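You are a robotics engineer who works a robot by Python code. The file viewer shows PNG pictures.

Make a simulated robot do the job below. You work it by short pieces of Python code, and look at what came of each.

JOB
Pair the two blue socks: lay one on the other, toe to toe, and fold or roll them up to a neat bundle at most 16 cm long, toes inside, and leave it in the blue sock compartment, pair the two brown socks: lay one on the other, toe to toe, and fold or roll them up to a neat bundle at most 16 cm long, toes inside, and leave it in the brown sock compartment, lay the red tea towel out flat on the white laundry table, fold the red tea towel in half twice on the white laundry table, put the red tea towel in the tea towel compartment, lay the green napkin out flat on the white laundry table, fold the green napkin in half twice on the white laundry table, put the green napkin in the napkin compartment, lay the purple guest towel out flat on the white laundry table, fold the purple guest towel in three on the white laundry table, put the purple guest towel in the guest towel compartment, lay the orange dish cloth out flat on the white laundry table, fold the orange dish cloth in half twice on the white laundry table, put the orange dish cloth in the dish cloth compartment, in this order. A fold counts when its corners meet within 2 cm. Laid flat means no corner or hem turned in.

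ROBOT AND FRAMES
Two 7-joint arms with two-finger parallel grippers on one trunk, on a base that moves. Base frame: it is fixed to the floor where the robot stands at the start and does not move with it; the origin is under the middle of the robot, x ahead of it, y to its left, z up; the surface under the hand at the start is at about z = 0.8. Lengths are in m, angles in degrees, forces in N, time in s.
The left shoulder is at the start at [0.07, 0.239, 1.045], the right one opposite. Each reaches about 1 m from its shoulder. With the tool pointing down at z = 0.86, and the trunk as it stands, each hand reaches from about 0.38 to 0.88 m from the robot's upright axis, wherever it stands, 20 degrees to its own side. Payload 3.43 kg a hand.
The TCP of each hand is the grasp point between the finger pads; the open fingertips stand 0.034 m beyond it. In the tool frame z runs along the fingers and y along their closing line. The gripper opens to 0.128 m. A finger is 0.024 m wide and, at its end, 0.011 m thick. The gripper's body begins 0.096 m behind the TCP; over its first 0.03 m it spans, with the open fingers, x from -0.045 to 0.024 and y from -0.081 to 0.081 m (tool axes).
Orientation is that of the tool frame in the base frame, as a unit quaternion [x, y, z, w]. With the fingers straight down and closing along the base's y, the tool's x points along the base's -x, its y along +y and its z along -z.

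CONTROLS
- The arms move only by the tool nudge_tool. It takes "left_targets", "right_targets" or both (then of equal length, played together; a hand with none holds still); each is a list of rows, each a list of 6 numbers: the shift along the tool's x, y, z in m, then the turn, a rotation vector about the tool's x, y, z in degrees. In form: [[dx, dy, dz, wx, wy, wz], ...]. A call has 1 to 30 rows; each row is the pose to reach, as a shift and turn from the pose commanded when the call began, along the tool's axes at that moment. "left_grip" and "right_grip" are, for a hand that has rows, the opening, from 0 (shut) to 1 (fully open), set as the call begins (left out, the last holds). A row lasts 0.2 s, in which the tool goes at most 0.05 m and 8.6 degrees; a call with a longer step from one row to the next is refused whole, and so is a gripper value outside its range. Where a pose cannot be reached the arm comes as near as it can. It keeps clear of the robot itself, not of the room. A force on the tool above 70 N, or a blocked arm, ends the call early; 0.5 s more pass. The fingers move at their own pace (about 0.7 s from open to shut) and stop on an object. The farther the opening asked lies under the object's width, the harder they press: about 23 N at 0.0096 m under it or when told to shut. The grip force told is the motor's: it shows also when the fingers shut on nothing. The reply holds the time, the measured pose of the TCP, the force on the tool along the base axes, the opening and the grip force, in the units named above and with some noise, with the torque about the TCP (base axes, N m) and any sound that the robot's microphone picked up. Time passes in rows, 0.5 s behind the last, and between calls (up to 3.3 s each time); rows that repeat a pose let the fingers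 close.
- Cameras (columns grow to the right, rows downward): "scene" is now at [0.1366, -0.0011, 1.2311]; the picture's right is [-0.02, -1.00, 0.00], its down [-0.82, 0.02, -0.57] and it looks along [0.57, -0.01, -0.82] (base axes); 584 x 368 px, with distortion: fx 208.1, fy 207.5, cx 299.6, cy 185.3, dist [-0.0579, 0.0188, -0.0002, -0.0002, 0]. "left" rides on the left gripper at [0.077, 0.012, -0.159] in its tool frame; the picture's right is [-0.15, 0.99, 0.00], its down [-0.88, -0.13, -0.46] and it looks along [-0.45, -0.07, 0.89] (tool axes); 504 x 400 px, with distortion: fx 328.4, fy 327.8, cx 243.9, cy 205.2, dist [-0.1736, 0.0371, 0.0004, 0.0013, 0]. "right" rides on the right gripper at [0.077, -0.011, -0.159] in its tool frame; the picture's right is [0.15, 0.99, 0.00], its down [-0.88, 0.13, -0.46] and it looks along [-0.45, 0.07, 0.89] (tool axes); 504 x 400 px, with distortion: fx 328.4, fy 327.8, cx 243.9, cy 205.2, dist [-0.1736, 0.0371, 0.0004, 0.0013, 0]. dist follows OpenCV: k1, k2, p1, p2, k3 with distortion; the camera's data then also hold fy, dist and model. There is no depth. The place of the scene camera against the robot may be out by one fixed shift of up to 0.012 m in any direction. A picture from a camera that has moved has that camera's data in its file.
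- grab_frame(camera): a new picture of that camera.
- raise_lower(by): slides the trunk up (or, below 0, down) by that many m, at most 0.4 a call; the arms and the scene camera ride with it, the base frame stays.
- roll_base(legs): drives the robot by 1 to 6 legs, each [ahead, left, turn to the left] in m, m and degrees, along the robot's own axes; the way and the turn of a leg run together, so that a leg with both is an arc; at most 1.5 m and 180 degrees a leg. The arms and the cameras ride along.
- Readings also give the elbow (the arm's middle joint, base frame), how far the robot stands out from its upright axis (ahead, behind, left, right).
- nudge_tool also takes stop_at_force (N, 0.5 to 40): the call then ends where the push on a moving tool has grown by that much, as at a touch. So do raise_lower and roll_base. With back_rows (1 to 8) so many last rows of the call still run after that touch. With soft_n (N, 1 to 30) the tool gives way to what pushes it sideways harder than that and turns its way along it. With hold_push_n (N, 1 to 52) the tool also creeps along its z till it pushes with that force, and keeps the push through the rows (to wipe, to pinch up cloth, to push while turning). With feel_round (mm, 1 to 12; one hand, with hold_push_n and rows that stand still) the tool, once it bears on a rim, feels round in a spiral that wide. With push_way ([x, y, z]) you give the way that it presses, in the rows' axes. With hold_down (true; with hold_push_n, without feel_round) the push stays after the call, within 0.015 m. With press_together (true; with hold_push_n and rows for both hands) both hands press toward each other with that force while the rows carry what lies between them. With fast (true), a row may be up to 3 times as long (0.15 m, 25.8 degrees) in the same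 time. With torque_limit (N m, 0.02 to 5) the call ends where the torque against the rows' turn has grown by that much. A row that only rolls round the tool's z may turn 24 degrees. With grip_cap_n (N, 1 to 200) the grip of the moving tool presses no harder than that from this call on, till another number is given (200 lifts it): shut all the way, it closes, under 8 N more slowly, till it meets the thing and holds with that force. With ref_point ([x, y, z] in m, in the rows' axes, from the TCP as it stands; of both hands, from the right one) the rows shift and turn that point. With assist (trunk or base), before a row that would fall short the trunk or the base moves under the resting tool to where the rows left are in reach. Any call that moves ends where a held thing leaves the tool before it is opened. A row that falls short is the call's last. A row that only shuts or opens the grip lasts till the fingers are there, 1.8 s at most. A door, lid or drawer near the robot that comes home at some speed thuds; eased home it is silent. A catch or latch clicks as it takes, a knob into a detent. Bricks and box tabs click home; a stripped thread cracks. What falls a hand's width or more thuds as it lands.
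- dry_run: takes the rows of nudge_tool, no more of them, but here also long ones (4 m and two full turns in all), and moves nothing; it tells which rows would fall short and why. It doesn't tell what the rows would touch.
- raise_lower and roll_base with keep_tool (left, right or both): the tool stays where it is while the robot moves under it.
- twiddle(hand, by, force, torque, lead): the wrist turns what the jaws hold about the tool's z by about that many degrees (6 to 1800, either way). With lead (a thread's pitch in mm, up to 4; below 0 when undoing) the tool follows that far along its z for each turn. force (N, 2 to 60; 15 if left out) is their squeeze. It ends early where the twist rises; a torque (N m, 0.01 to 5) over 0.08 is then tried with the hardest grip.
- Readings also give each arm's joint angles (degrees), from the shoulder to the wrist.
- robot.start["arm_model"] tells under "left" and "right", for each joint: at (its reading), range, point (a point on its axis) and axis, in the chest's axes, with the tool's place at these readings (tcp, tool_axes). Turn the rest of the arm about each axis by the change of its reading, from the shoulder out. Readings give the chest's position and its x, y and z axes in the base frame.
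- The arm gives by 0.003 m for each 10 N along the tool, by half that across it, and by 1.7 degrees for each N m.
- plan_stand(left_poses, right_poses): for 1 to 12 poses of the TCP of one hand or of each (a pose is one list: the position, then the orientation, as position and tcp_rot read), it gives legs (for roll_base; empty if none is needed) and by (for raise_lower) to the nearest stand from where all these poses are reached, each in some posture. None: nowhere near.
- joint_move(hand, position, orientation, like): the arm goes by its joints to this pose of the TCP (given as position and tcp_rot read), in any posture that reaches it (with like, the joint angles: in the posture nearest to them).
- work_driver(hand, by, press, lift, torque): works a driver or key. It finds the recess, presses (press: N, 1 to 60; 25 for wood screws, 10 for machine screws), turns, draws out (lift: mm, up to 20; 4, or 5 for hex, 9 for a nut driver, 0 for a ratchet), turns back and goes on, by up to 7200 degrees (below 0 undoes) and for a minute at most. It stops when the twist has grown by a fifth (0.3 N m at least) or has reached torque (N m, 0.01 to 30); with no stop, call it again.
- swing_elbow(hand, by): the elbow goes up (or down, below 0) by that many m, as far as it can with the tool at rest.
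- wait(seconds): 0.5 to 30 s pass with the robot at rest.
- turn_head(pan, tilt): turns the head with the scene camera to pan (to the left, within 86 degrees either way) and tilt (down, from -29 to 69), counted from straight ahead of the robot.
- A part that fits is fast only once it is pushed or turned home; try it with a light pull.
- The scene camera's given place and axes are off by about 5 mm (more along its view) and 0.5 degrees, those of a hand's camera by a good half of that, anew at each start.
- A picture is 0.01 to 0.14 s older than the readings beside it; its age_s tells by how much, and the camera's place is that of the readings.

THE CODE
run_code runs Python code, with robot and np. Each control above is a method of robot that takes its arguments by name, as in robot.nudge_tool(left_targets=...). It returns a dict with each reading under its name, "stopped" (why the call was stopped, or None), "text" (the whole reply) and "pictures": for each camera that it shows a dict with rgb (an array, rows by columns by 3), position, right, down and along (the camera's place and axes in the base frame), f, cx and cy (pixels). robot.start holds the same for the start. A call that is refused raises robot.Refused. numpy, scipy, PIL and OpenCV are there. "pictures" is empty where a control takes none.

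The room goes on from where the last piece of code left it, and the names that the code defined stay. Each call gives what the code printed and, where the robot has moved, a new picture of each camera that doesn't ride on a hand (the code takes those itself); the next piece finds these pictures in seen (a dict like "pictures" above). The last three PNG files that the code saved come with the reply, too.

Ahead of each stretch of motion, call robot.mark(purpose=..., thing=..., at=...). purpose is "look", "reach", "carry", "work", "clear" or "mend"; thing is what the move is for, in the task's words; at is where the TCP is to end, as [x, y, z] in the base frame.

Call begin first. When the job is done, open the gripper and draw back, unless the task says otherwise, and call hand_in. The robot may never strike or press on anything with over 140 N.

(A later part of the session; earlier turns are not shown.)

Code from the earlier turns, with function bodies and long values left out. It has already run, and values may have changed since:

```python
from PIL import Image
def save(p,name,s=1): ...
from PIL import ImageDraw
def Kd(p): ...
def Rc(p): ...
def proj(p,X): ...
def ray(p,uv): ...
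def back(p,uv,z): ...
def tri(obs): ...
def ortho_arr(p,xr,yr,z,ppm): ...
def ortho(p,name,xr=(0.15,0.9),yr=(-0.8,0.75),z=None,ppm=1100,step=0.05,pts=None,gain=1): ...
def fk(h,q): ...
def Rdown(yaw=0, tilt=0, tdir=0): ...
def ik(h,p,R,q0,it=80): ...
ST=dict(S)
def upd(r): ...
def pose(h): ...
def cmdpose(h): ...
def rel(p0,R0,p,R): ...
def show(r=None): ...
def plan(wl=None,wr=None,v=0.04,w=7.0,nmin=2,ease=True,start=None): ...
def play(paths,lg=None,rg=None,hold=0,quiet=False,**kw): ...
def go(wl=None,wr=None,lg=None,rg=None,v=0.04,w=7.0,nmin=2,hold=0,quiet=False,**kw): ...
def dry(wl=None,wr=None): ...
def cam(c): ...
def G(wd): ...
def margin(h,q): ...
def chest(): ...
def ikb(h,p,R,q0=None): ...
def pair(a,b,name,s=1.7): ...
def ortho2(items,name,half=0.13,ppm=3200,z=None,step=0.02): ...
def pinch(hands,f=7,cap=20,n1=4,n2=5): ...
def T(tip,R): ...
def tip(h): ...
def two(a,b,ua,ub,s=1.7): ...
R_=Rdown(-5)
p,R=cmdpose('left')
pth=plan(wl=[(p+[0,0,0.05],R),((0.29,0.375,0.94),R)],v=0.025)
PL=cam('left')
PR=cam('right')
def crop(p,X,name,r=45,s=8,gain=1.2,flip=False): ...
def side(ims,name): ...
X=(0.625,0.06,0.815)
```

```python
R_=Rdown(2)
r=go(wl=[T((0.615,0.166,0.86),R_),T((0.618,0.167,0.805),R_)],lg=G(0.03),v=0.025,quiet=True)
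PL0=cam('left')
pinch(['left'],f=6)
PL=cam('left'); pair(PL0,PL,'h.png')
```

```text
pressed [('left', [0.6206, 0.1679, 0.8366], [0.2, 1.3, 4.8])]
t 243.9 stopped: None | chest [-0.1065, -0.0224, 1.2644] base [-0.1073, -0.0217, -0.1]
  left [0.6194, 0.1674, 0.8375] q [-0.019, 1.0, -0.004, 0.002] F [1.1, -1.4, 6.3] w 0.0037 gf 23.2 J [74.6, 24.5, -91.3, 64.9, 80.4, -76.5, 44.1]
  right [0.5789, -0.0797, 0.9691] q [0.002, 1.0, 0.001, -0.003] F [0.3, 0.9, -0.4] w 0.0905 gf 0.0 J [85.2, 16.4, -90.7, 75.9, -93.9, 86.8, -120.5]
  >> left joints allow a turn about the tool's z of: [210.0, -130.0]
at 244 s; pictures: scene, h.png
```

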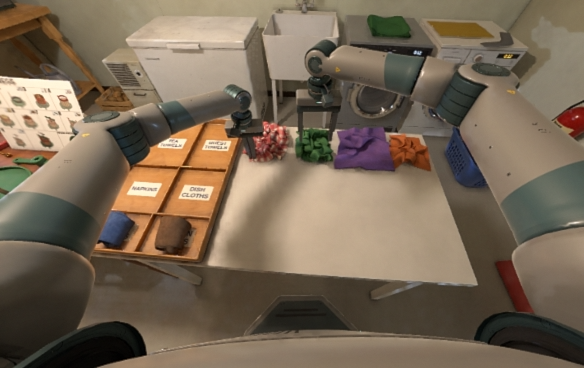

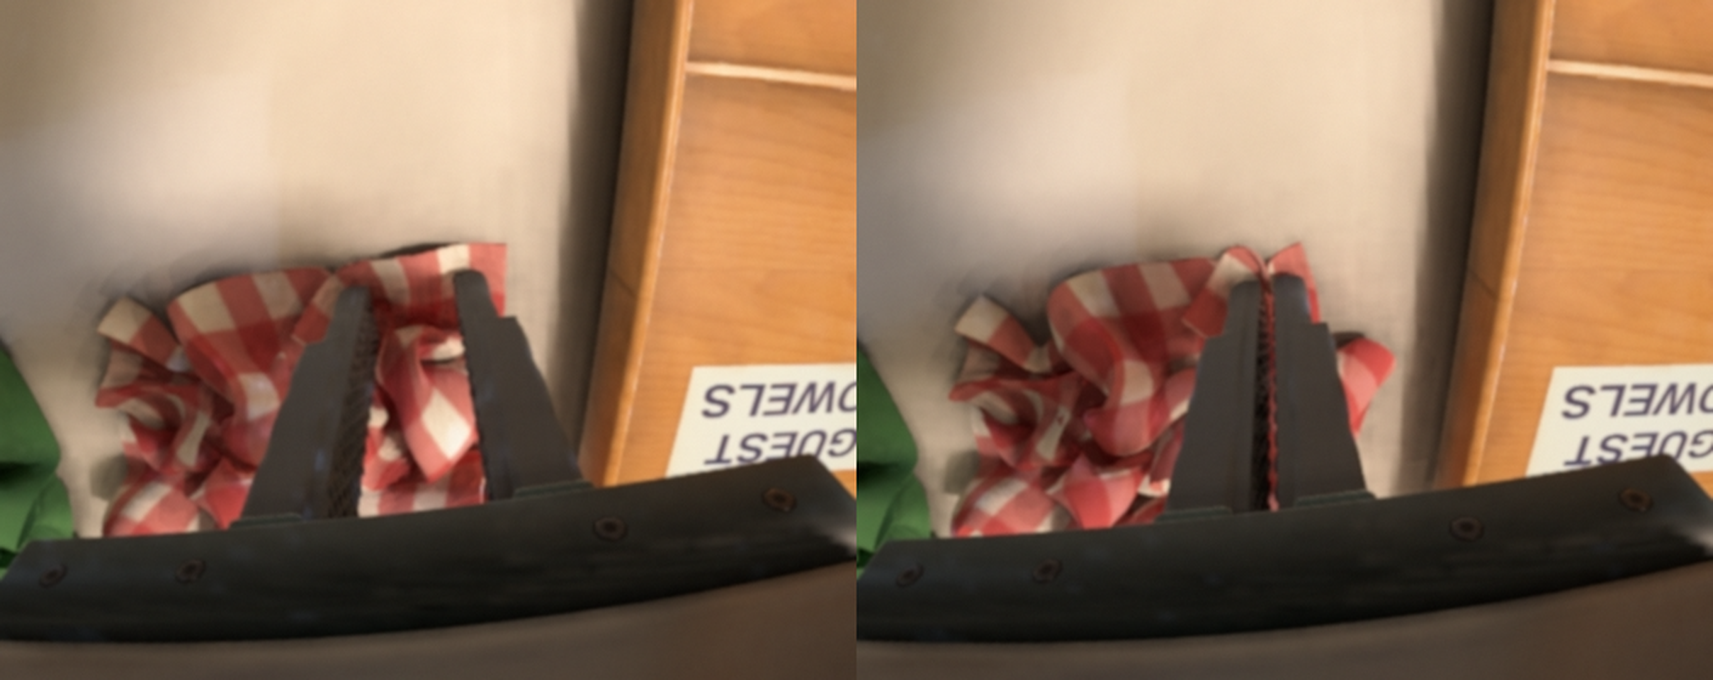

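```python
def tipview(h,p=None,s=8):
    p=cam(h) if p is None else p
    q,R=pose(h); w=ST[h+'_width']/2
    pts=[q+R@np.array([x,sg*(w+t),0.034]) for sg in(1,-1) for x in(0.012,-0.012) for t in(0,0.011)]
    uv=proj(p,pts); c=proj(p,q+R@np.array([0,0,0.034]))[0]; r=45; u0=int(c[0]-r); v0=int(c[1]-r)
    im=crop(p,q+R@np.array([0,0,0.034]),None,r,s); d=ImageDraw.Draw(im)
    for u,v in uv: a=(u-u0+.5)*s;b=(v-v0+.5)*s; d.ellipse([a-3,b-3,a+3,b+3],fill=(0,255,0))
    return im
A=tipview('left',PL)
R_=Rdown(2,25,270)
rr=dry(wl=[T((0.607,0.19,0.835),R_)]*3,wr=[T((0.585,-0.03,0.90),Rdown(0)),T((0.612,0.042,0.86),Rdown(0)),T((0.612,0.042,0.802),Rdown(0))])
side([A,tipview('right')],'a.png')
```

```text
every row is in reach
at 244 s; pictures: scene, a.png
```

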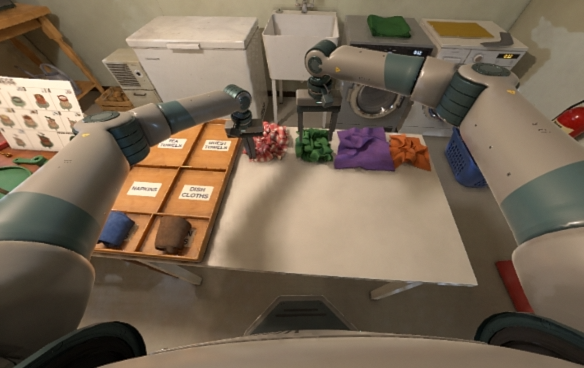

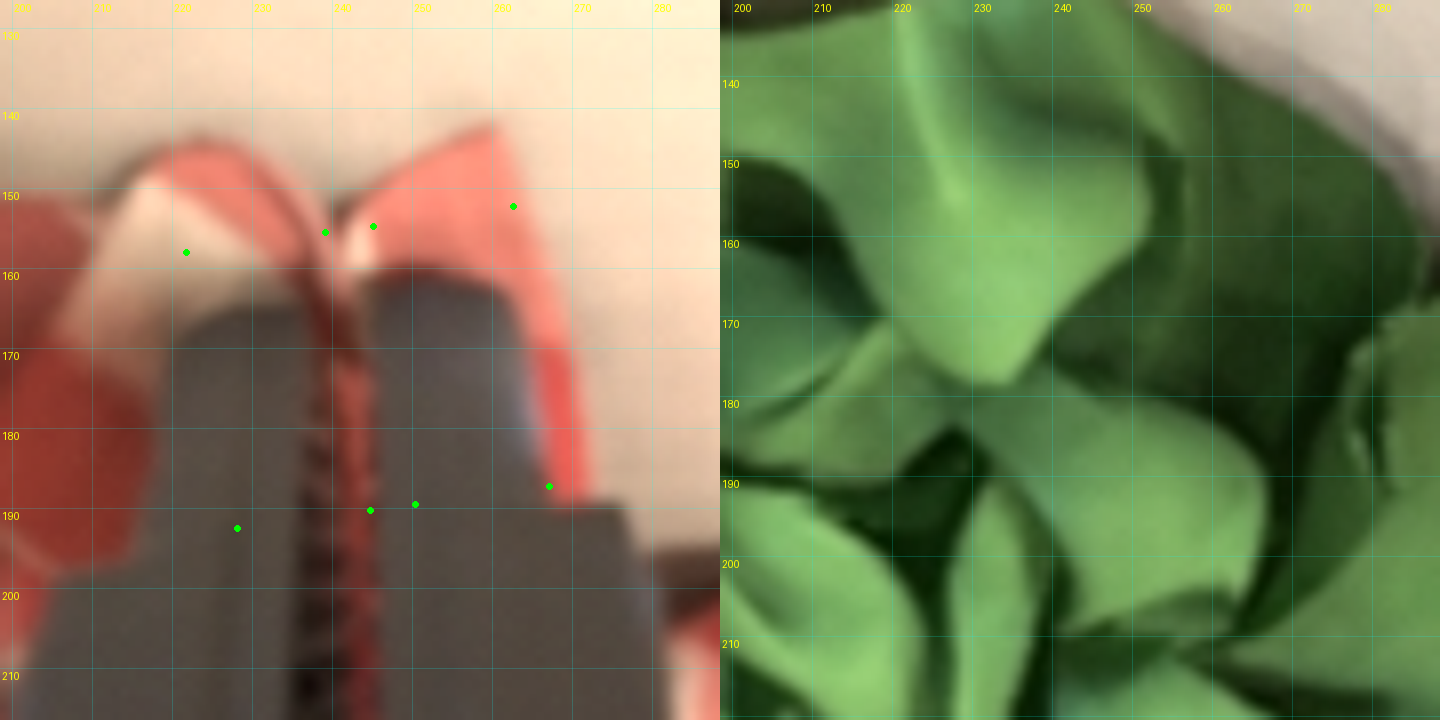

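```python
CAL={'left':(-1.5,4.5),'right':(0.0,-3.0),'scene':(0,0)}
LOG=[]
def cam(c):
    p=dict(robot.grab_frame(camera=c)['pictures'][c]); p['cx']+=CAL[c][0]; p['cy']+=CAL[c][1]; LOG.append((c,ST['t'],p)); return p
robot.mark(purpose='reach',thing='red tea towel, near right corner',at=[0.612,0.044,0.836])
r=go(wl=[T((0.615,0.175,0.82),Rdown(2,10,270)),T((0.607,0.19,0.835),R_),T((0.607,0.19,0.835),R_)],wr=[T((0.585,-0.05,0.92),Rdown(0)),T((0.595,-0.0,0.895),Rdown(0)),T((0.608,0.042,0.862),Rdown(0))],rg=G(0.03),v=0.025)
PL=cam('left'); PR=cam('right'); pair(PL,PR,'h.png'); ortho2([(PR,(0.612,0.044))],'o.png',z=0.803,half=0.07,ppm=6000,step=0.01)
```

```text
t 246.6 stopped: None | chest [-0.1051, -0.0206, 1.2641] base [-0.1073, -0.0217, -0.1]
  left [0.6071, 0.2046, 0.8655] q [-0.018, 0.977, -0.211, -0.004] F [0.3, 0.1, 0.3] w 0.0037 gf 23.4 J [68.5, 36.6, -78.2, 68.4, 96.3, -70.5, 28.0]
  right [0.6081, 0.0412, 0.8949] q [-0.004, 1.0, -0.005, 0.002] F [0.1, -0.6, 0.2] w 0.0293 gf 0.0 J [79.8, -3.4, -93.0, 49.2, -96.8, 81.7, -127.2]
  >> left joints allow a turn about the tool's z of: [190.0, -150.0] / right joints allow a turn about the tool's z of: [300.0, -40.0]
at 247 s; pictures: scene, h.png, o.png
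```

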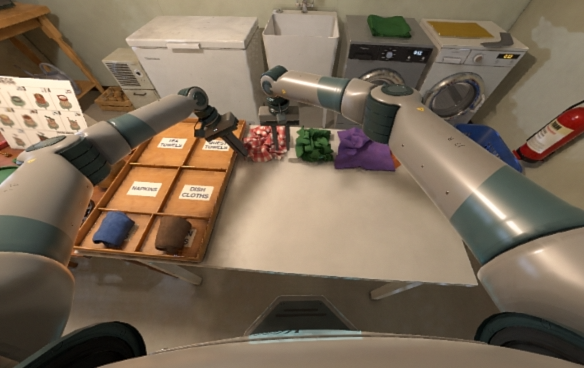

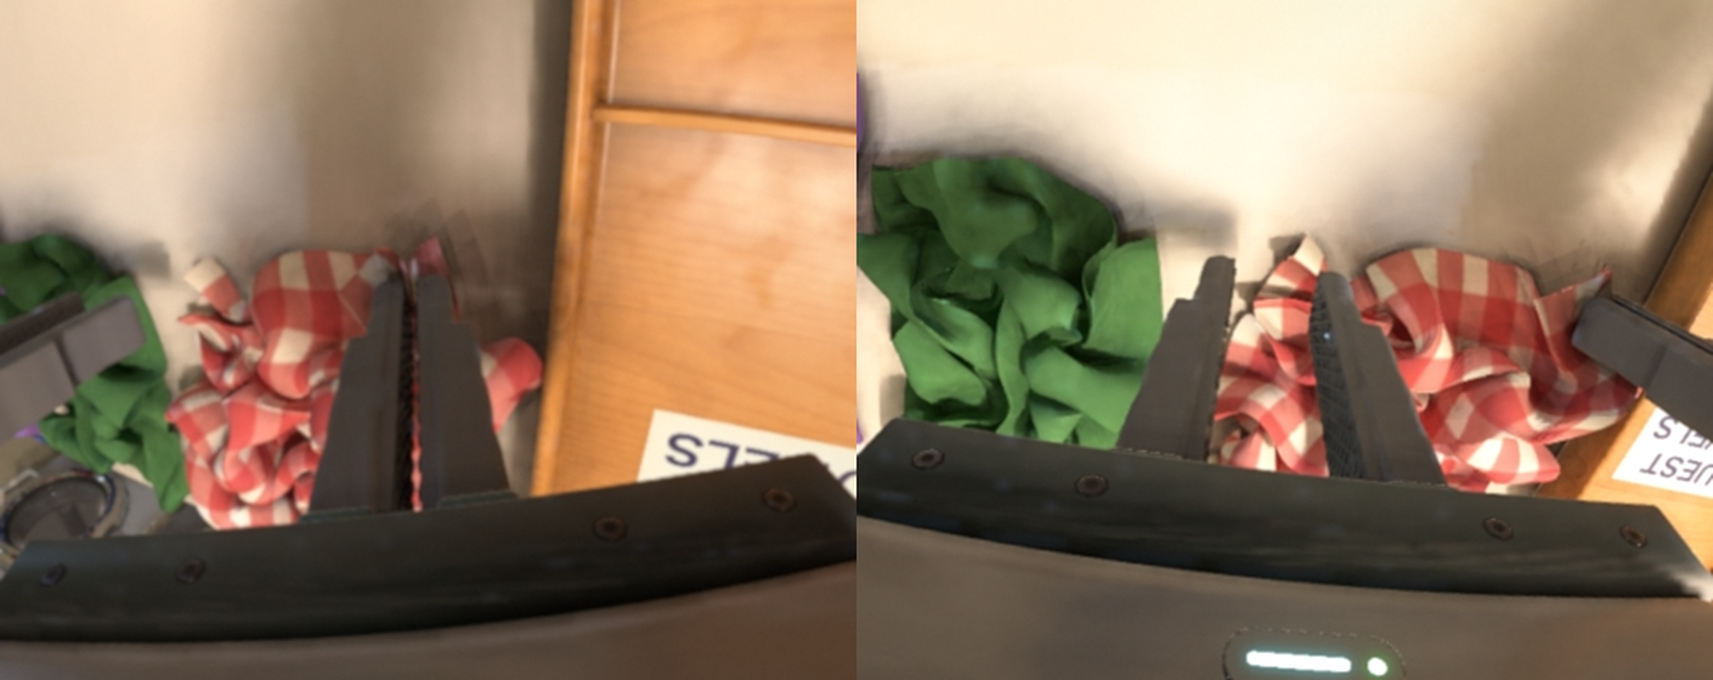

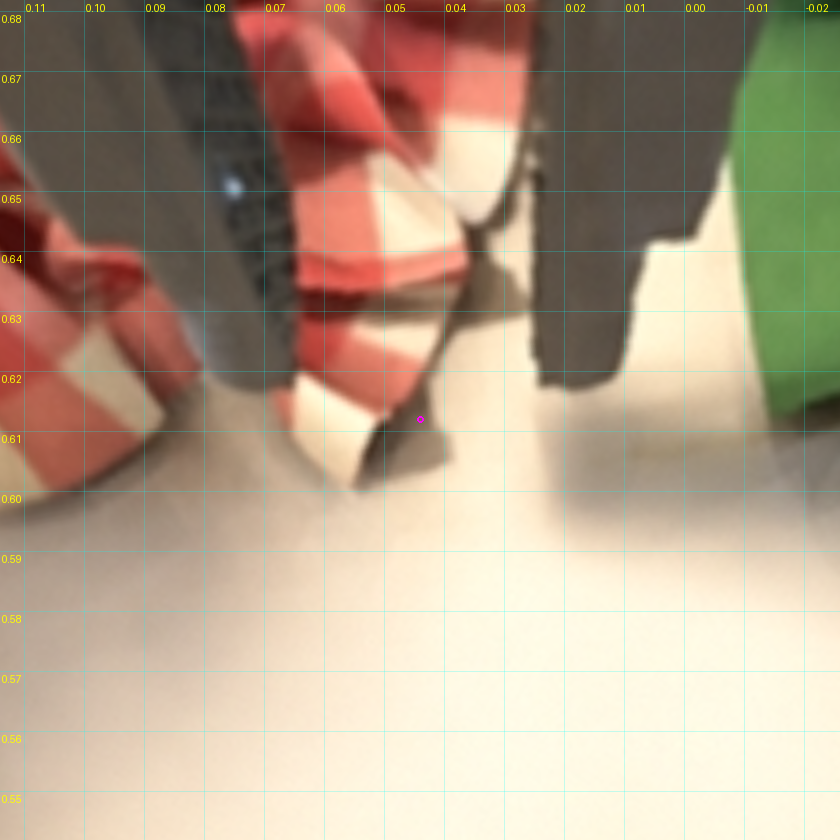

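```python
W=[T((0.609,0.053,0.835),Rdown(0,3,90)),T((0.609,0.055,0.804),Rdown(0,3,90))]
rr=dry(wr=W)
if 'short' not in rr['text']:
    r=go(wr=W,v=0.02,quiet=True)
    PR0=cam('right')
    pinch(['right'],f=5)
    PR=cam('right'); pair(PR0,PR,'h.png')
```

```text
every row is in reach
pressed [('right', [0.6093, 0.0538, 0.8349], [-0.9, -0.8, 6.4])]
t 250.9 stopped: None | chest [-0.1059, -0.0201, 1.2646] base [-0.1073, -0.0217, -0.1]
  left [0.607, 0.2035, 0.8667] q [-0.018, 0.977, -0.211, -0.004] F [0.3, 0.6, 0.0] w 0.0037 gf 23.7 J [68.5, 36.5, -78.2, 68.2, 96.4, -70.6, 28.0]
  right [0.6096, 0.054, 0.835] q [0.0, 1.0, 0.031, -0.002] F [0.7, -0.4, 3.6] w 0.0019 gf 23.0 J [74.6, -5.9, -92.8, 41.6, -97.1, 75.1, -131.9]
  >> right joints allow a turn about the tool's z of: [310.0, -40.0]
at 251 s; pictures: scene, h.png
```

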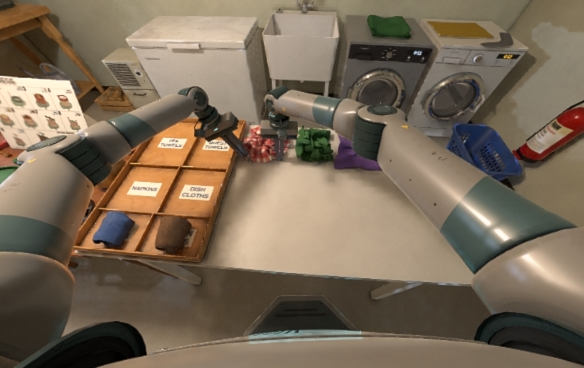

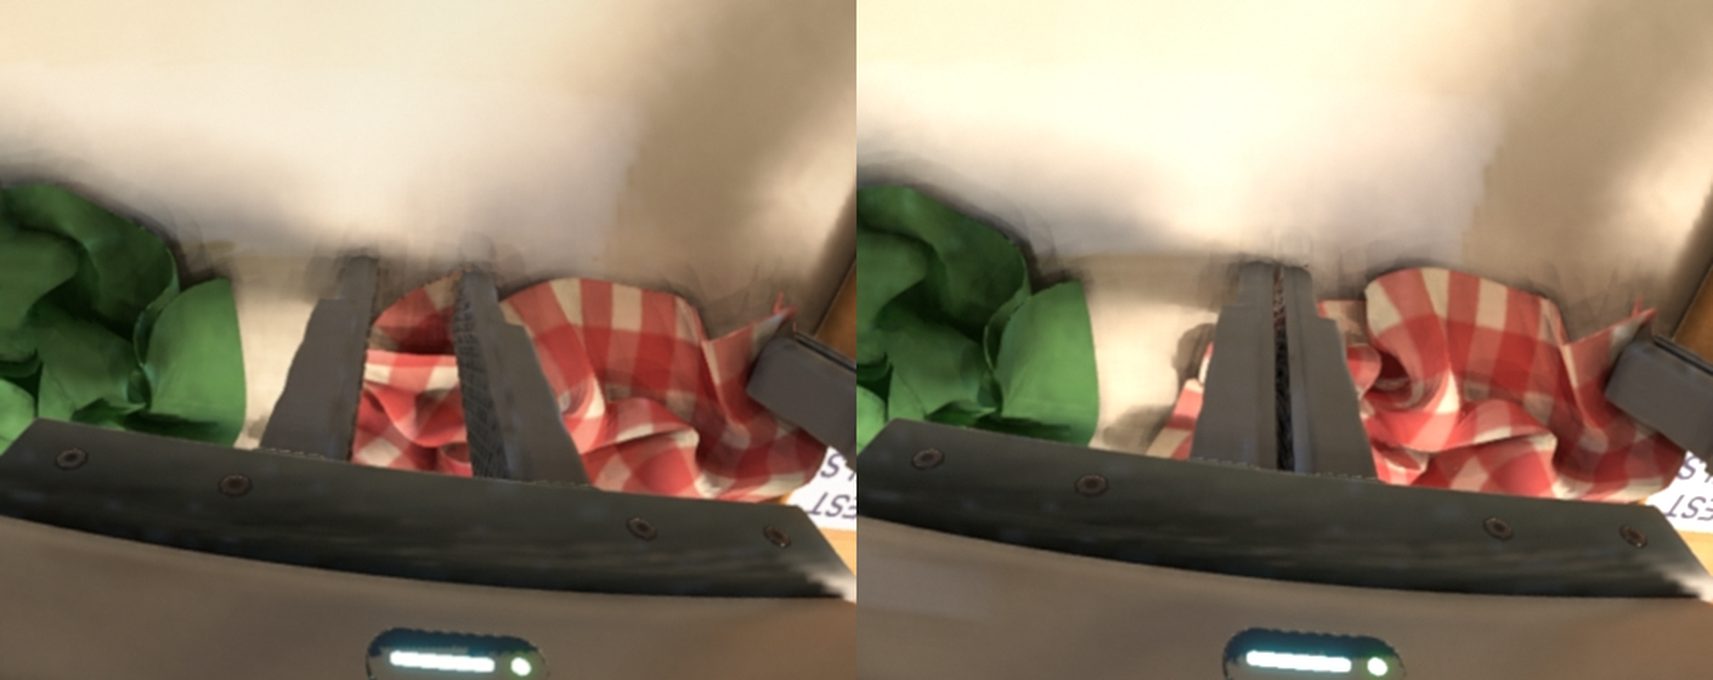

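```python
robot.mark(purpose='work',thing='shake out the red tea towel',at=[0.47,0.14,1.12])
WL=[T((0.57,0.19,0.875),Rdown(0,22,270)),T((0.50,0.175,0.97),Rdown(0,15,270)),T((0.47,0.15,1.08),Rdown(0,15,300))]
WR=[T((0.57,0.04,0.865),Rdown(0,6,90)),T((0.50,-0.005,0.97),Rdown(0,12,90)),T((0.47,-0.05,1.08),Rdown(0,15,60))]
rr=dry(wl=WL,wr=WR)
if 'short' not in rr['text']:
    r=go(wl=WL,wr=WR,v=0.028)
    PL=cam('left'); PR=cam('right'); pair(PL,PR,'h.png'); P=cam('scene'); crop(P,(0.48,0.05,0.95),'a.png',80,6)
```

```text
every row is in reach
t 254.2 stopped: None | chest [-0.1053, -0.0217, 1.2621] base [-0.1073, -0.0217, -0.1]
  left [0.4663, 0.1607, 1.1113] q [0.002, 0.991, -0.117, 0.062] F [0.2, 0.9, -0.4] w 0.0037 gf 22.8 J [90.3, 46.8, -77.2, 113.9, 93.7, -86.6, 67.6]
  right [0.466, -0.0578, 1.112] q [0.0, 0.992, 0.108, 0.064] F [-0.1, 0.2, -1.1] w 0.0019 gf 23.6 J [92.9, 27.4, -80.9, 109.0, -89.8, 85.5, -98.1]
  >> left joints allow a turn about the tool's z of: [240.0, -100.0] / right joints allow a turn about the tool's z of: [270.0, -70.0]
at 255 s; pictures: scene, h.png, a.png
```

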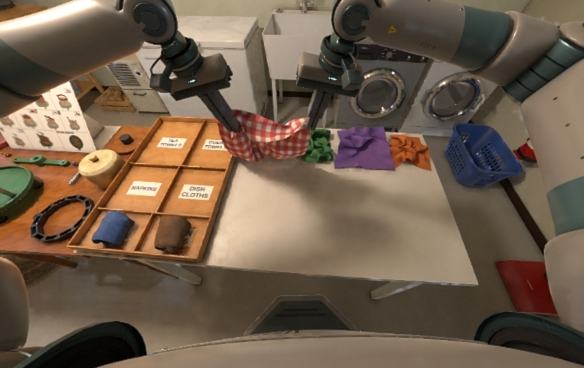

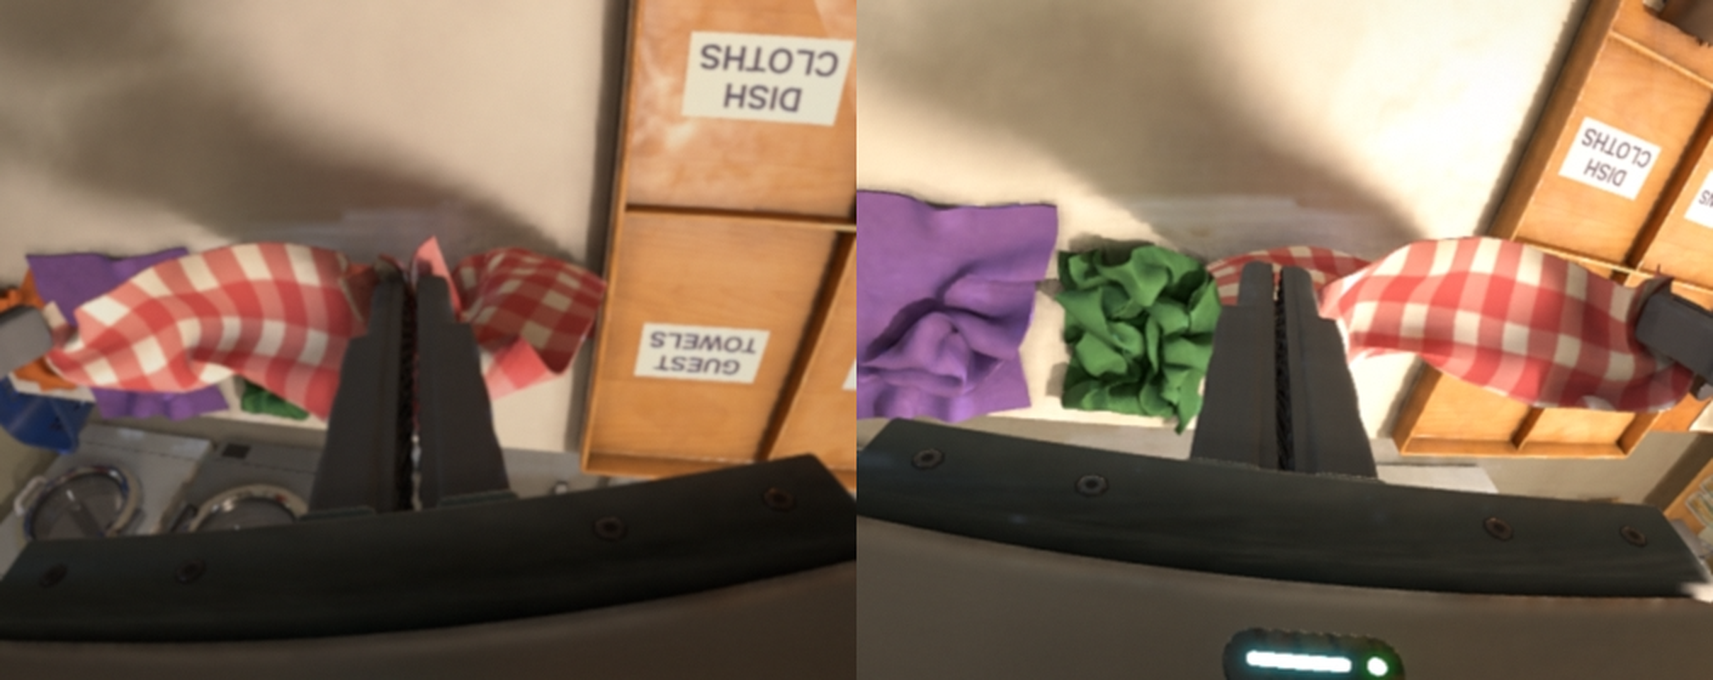

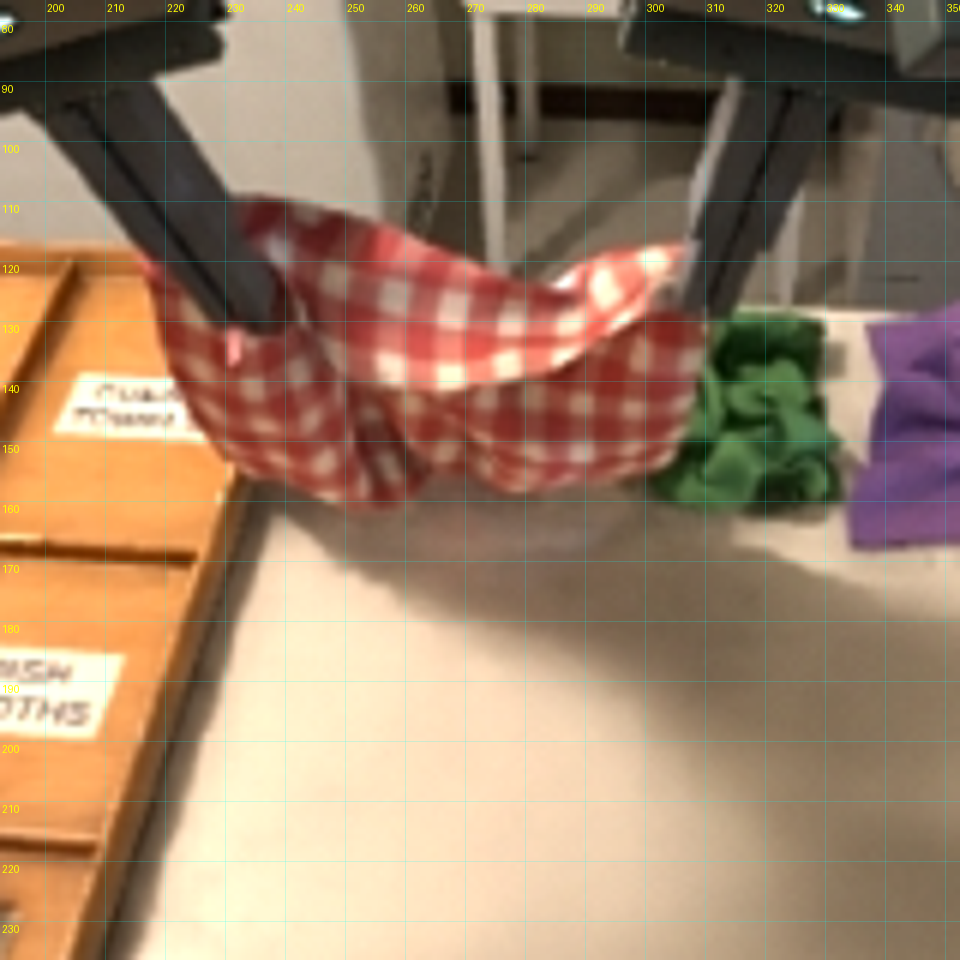

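```python
WL=[T((0.45,0.125,1.16),Rdown(0,25,335)),T((0.43,0.10,1.23),Rdown(0,35,345))]
WR=[T((0.45,-0.082,1.16),Rdown(0,25,25)),T((0.43,-0.112,1.23),Rdown(0,35,15))]
rr=dry(wl=WL,wr=WR)
if 'short' not in rr['text']:
    r=go(wl=WL,wr=WR,v=0.03,hold=2)
    PL=cam('left'); PR=cam('right'); pair(PL,PR,'h.png'); P=cam('scene'); crop(P,(0.43,0.0,1.08),'a.png',90,6)
```

```text
every row is in reach
t 257.7 stopped: None | chest [-0.1061, -0.0231, 1.2636] base [-0.1073, -0.0217, -0.1]
  left [0.4104, 0.102, 1.2588] q [0.0, 0.953, -0.076, 0.293] F [-0.7, 0.9, -0.5] w 0.0037 gf 22.9 J [106.8, 39.7, -72.6, 133.0, 83.8, -95.2, 93.2]
  right [0.4092, -0.1157, 1.2578] q [0.002, 0.953, 0.081, 0.293] F [-0.5, 0.2, -0.5] w 0.0019 gf 22.7 J [108.7, 35.1, -75.4, 131.6, -96.9, 93.6, -83.0]
  >> left joints allow a turn about the tool's z of: [260.0, -80.0] / right joints allow a turn about the tool's z of: [260.0, -90.0]
at 259 s; pictures: scene, h.png, a.png
```

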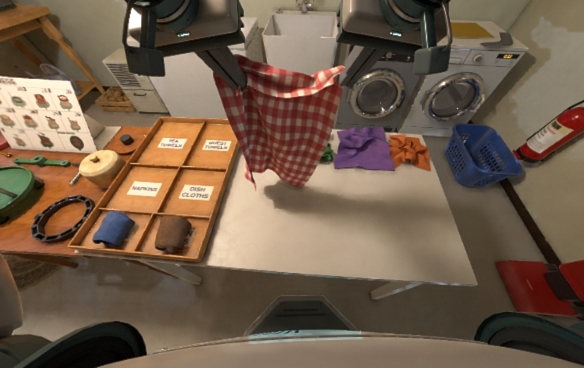

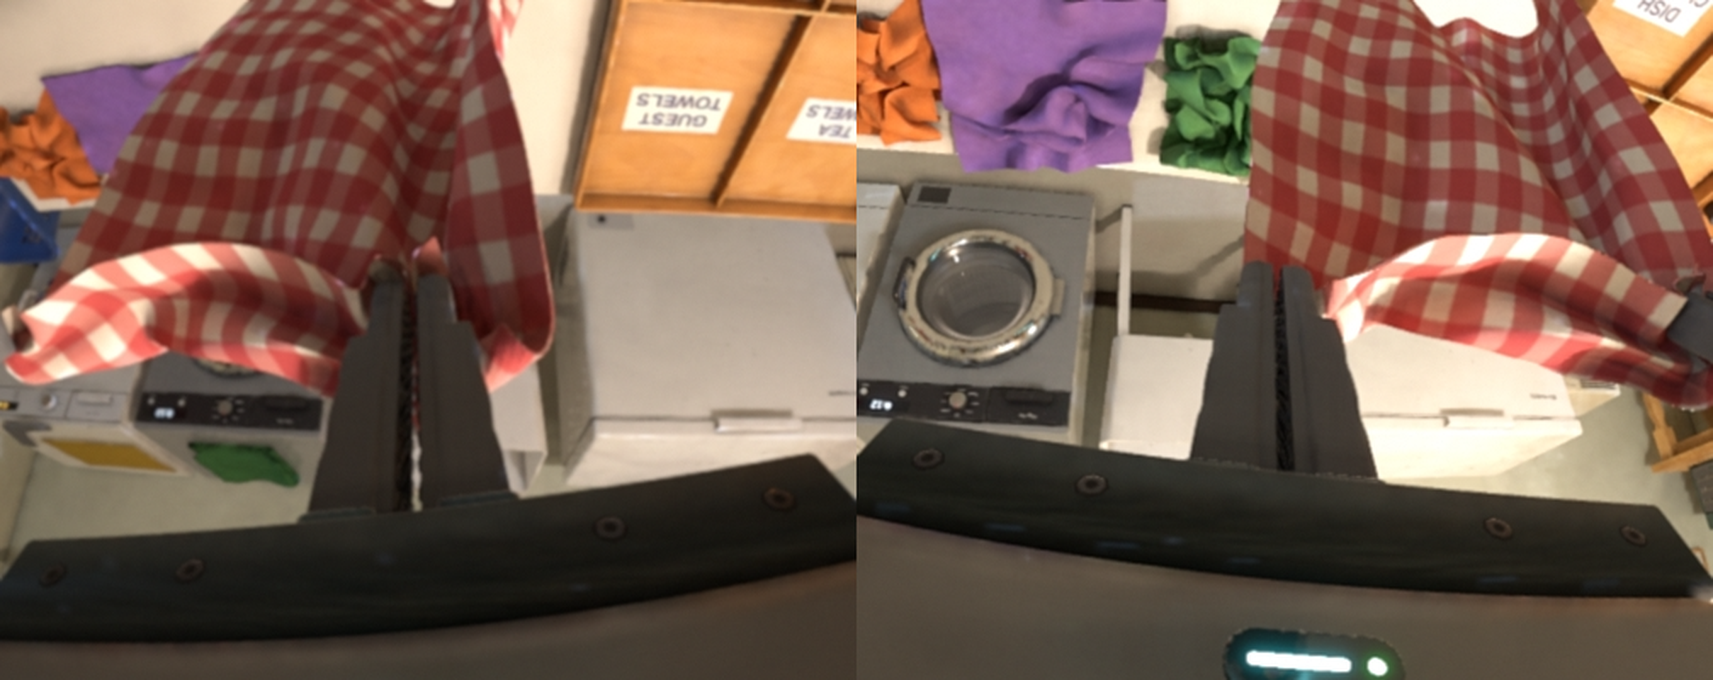

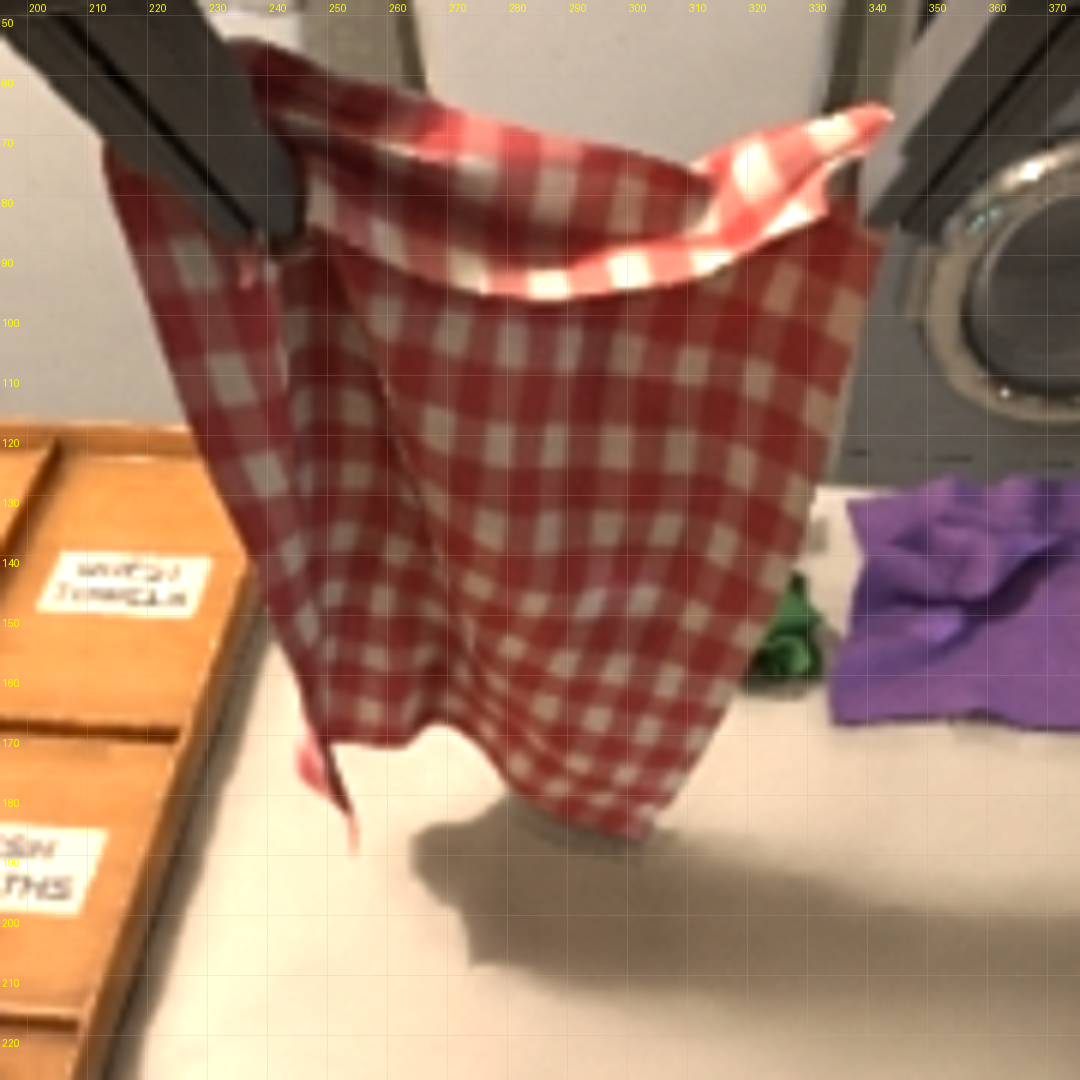

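```python
WR=[T((0.37,0.0,1.23),Rdown(0,35,45)),T((0.32,0.13,1.21),Rdown(0,35,80)),T((0.305,-0.05,1.0),Rdown(0,15,85)),T((0.29,-0.25,0.82),Rdown(0,5,90))]
WL=[T((0.50,0.155,1.19),Rdown(-20,32,335)),T((0.52,0.175,1.155),Rdown(-45,28,330)),T((0.505,0.005,0.965),Rdown(-60,15,300)),T((0.49,-0.19,0.825),Rdown(-60,10,290))]
rr=dry(wl=WL,wr=WR)
```

```text
every row is in reach
at 262 s; pictures: scene
```

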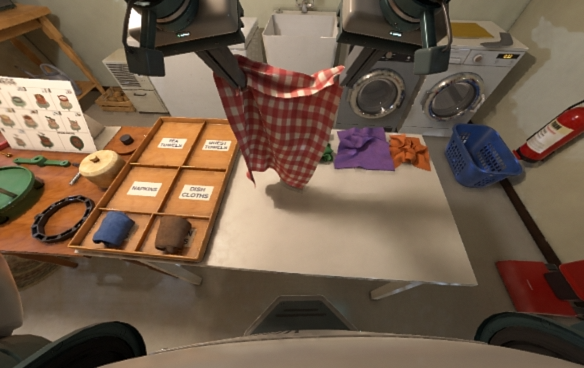

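```python
robot.mark(purpose='carry',thing='red tea towel onto the table',at=[0.49,-0.19,0.86])
r=go(wl=WL[:2],wr=WR[:2],v=0.028,hold=1,quiet=True)
P1=cam('scene')
r=go(wl=WL[2:],wr=WR[2:],v=0.028)
PL=cam('left'); PR=cam('right'); pair(PL,PR,'h.png'); P=cam('scene'); ortho(P,'s.png',xr=(0.15,0.7),yr=(-0.4,0.3),ppm=1900,z=0.802)
```

```text
t 270.5 stopped: None | chest [-0.1068, -0.0232, 1.268] base [-0.1073, -0.0217, -0.1]
  left [0.489, -0.186, 0.8567] q [0.496, 0.863, -0.056, 0.069] F [0.2, 0.5, 0.4] w 0.0037 gf 23.3 J [73.4, -1.2, -93.5, 74.9, 72.7, -72.5, 18.4]
  right [0.2926, -0.2542, 0.8561] q [-0.002, 0.999, 0.042, 0.002] F [1.2, -0.6, -0.4] w 0.0019 gf 22.6 J [69.6, 54.7, -99.4, 133.3, -116.5, 75.0, -98.5]
  >> left joints allow a turn about the tool's z of: [190.0, -180.0] / right joints allow a turn about the tool's z of: [280.0, -80.0]
at 271 s; pictures: scene, h.png, s.png
```

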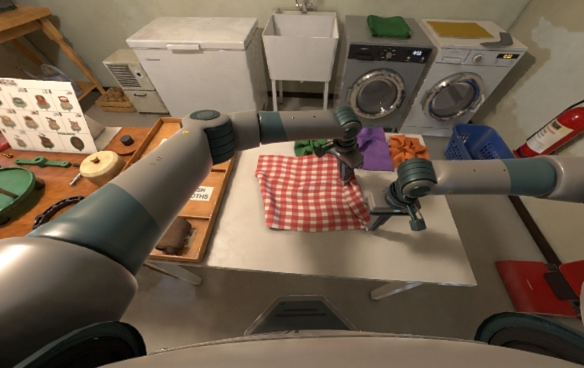

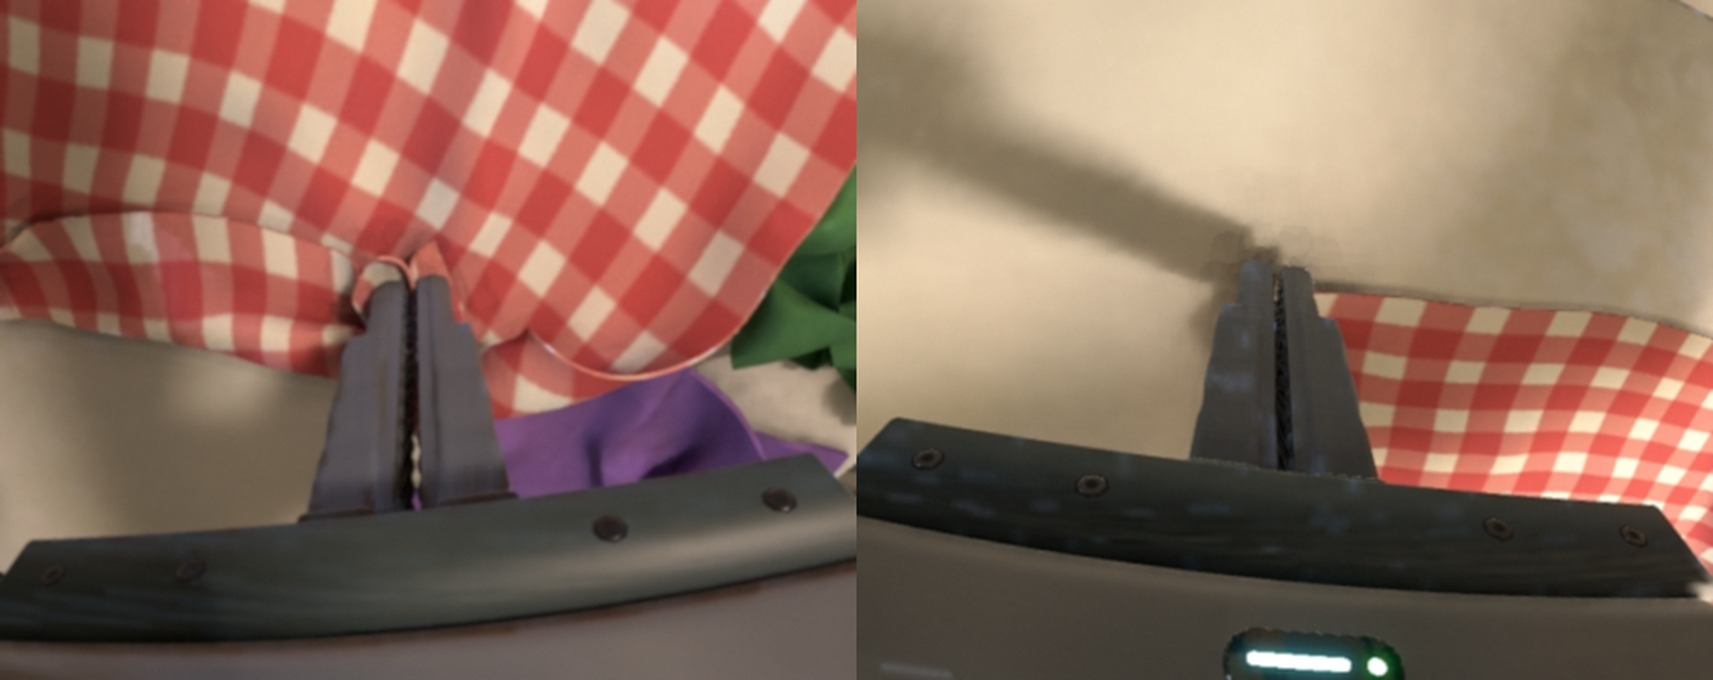

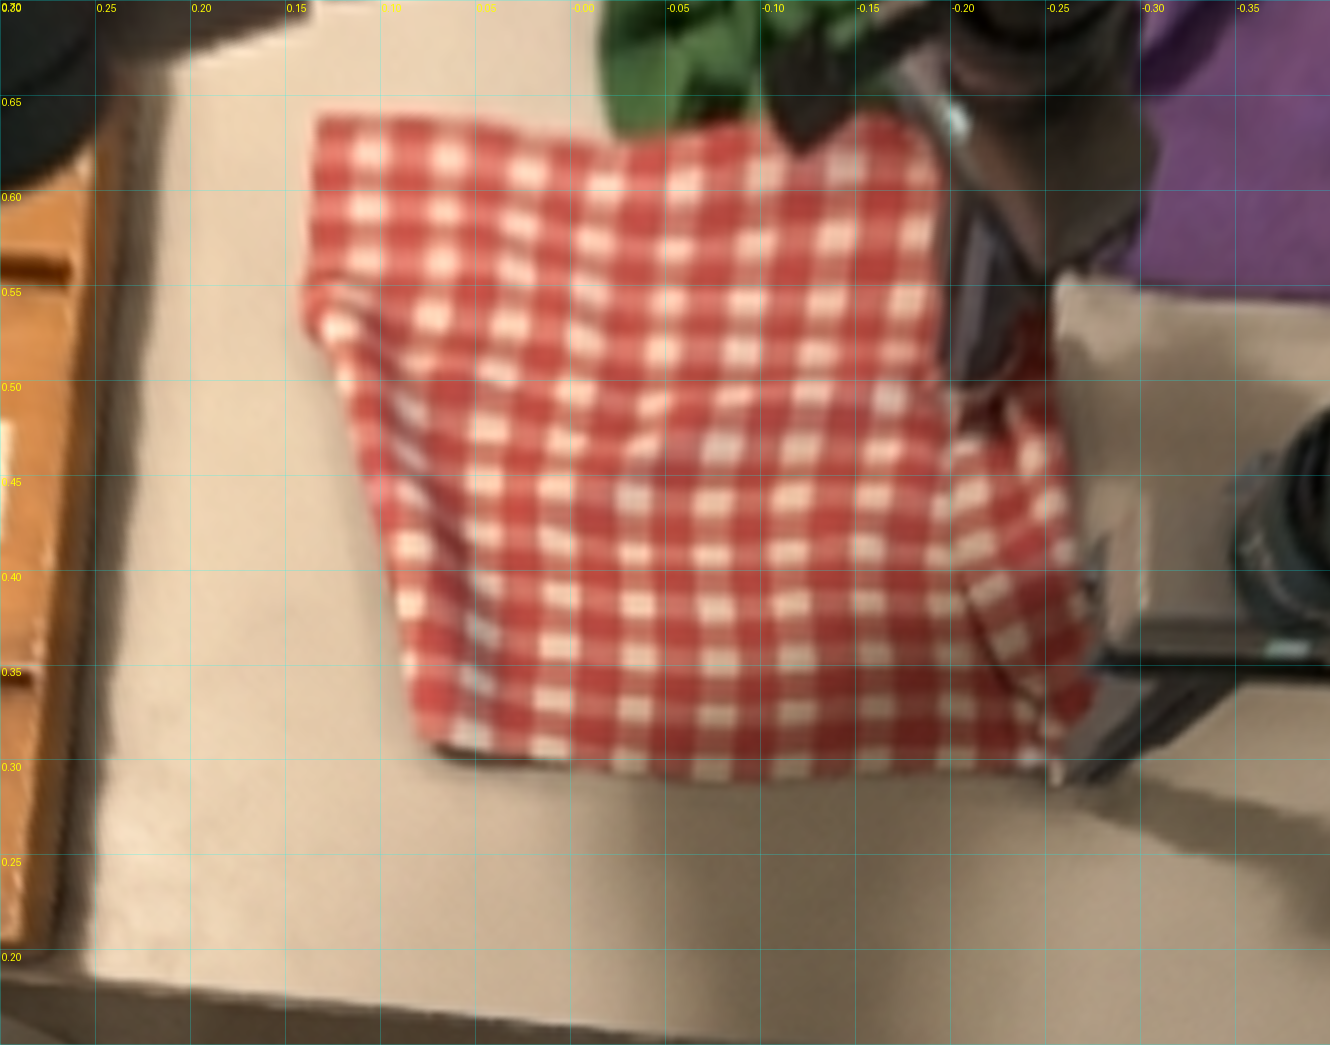

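```python
robot.mark(purpose='mend',thing='red tea towel (corner tucked under)',at=[0.25,-0.27,0.855])
r=upd(robot.raise_lower(by=0.08))
WR=[T((0.29,-0.07,1.08),Rdown(0,18,85)),T((0.28,0.10,1.23),Rdown(0,32,80)),T((0.27,0.17,1.275),Rdown(0,38,80))]
WL=[T((0.49,-0.01,1.05),Rdown(-55,15,300)),T((0.48,0.15,1.17),Rdown(-45,25,325)),T((0.47,0.205,1.215),Rdown(-45,28,330))]
WR2=[T((0.265,0.135,1.21),Rdown(0,34,80)),T((0.258,-0.07,1.01),Rdown(0,15,85)),T((0.25,-0.285,0.82),Rdown(0,5,90))]
WL2=[T((0.466,0.175,1.15),Rdown(-45,26,330)),T((0.458,-0.02,0.97),Rdown(-60,15,300)),T((0.45,-0.225,0.825),Rdown(-60,10,290))]
rr=dry(wl=WL+WL2,wr=WR+WR2)
if 'short' not in rr['text']:
    r=go(wl=WL,wr=WR,v=0.032,hold=2)
    P1=cam('scene'); save(P1,'a.png',2.5)
```

```text
every row is in reach
t 277.6 stopped: None | chest [-0.107, -0.0209, 1.3447] base [-0.1073, -0.0217, -0.1]
  left [0.4585, 0.2126, 1.2468] q [0.375, 0.895, -0.032, 0.238] F [0.9, -0.6, -0.5] w 0.0035 gf 23.0 J [94.4, 57.6, -75.2, 125.4, 85.2, -81.9, 23.6]
  right [0.2664, 0.1489, 1.3021] q [0.002, 0.946, 0.32, 0.054] F [-0.5, 0.0, -0.7] w 0.0019 gf 23.1 J [98.2, 8.0, -71.2, 126.2, -96.5, 72.3, -57.1]
  >> left joints allow a turn about the tool's z of: [190.0, -150.0] / right joints allow a turn about the tool's z of: [230.0, -110.0]
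at 278 s; pictures: scene, a.png
```

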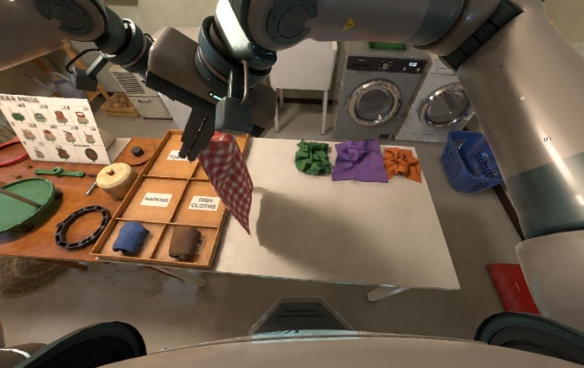

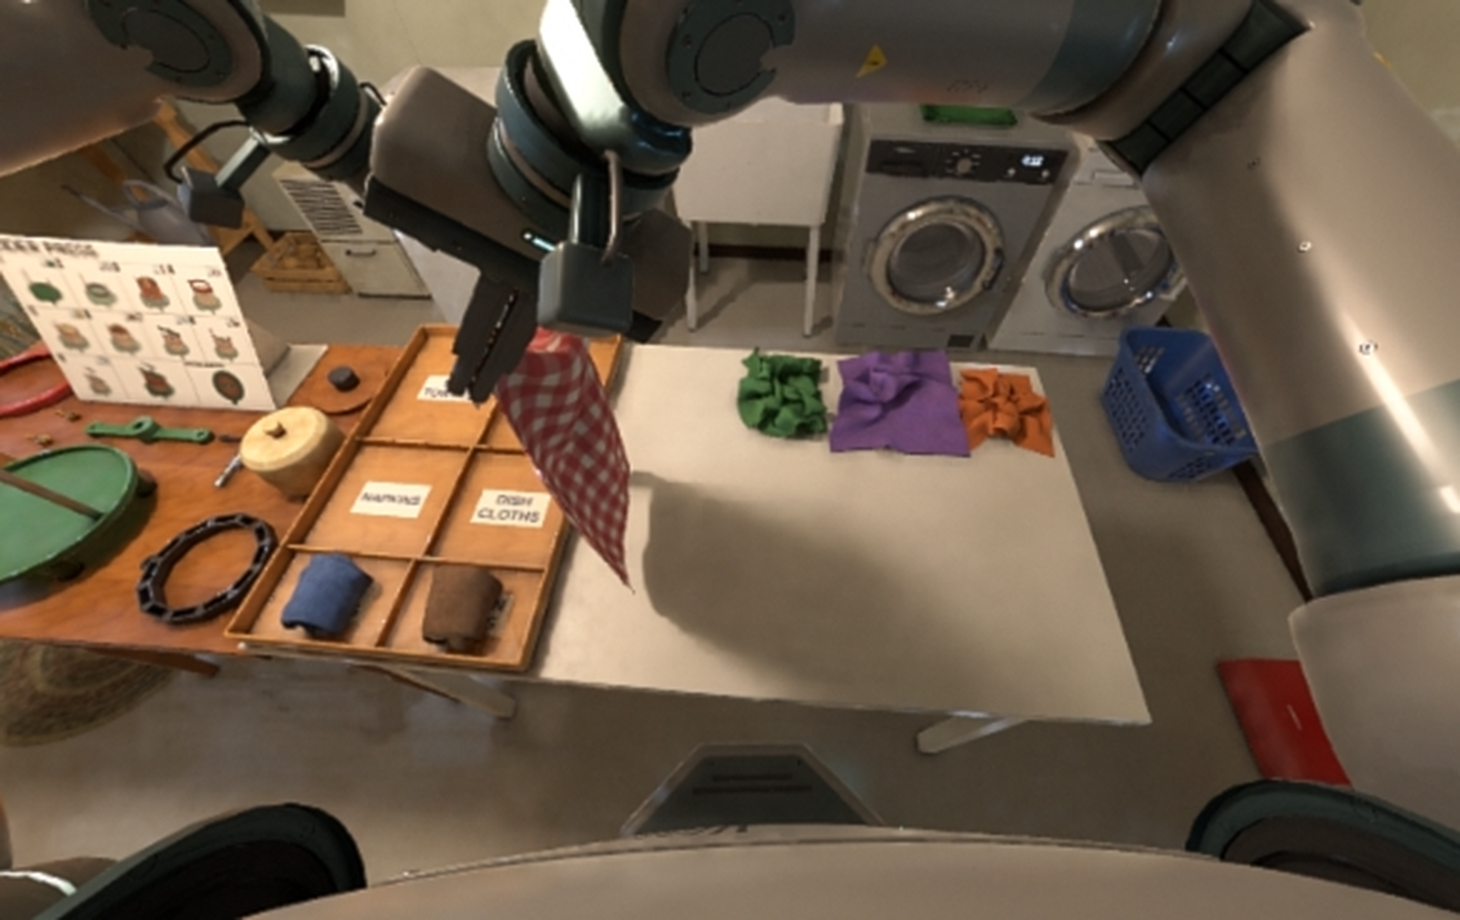

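```python
robot.mark(purpose='carry',thing='red tea towel onto the table',at=[0.25,-0.30,0.855])
WR2=[T((0.267,0.10,1.215),Rdown(0,34,80)),T((0.262,0.02,1.15),Rdown(0,28,80)),T((0.258,-0.12,1.0),Rdown(0,15,85)),T((0.25,-0.30,0.82),Rdown(0,5,90))]
WL2=[T((0.467,0.14,1.16),Rdown(-45,26,330)),T((0.463,0.065,1.10),Rdown(-50,22,320)),T((0.458,-0.07,0.965),Rdown(-60,15,300)),T((0.45,-0.24,0.825),Rdown(-60,10,290))]
rr=dry(wl=WL2,wr=WR2)
r=go(wl=WL2,wr=WR2,v=0.028)
PL=cam('left'); PR=cam('right'); P=cam('scene'); ortho(P,'s.png',xr=(0.15,0.7),yr=(-0.4,0.3),ppm=1900,z=0.802)
```

```text
every row is in reach
t 282.3 stopped: None | chest [-0.1056, -0.0223, 1.3527] base [-0.1073, -0.0217, -0.1]
  left [0.455, -0.0211, 1.0386] q [0.469, 0.871, -0.059, 0.136] F [-0.5, 0.1, -0.9] w 0.0033 gf 22.7 J [77.9, 25.2, -88.2, 111.4, 68.5, -76.8, 30.6]
  right [0.262, -0.067, 1.1014] q [-0.002, 0.983, 0.181, 0.025] F [-0.5, 0.4, -0.3] w 0.0019 gf 23.0 J [81.5, 34.5, -86.8, 144.3, -105.3, 76.0, -70.2]
  >> right hand out of reach, approached as far as the arm can: row 12 (row 12: joint 4 at its end (1 is at the shoulder); short by 0.029 m and 2.0 degrees) / left joints allow a turn about the tool's z of: [210.0, -160.0] / right joints allow a turn about the tool's z of: [250.0, -150.0]
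at 283 s; pictures: scene, s.png
```

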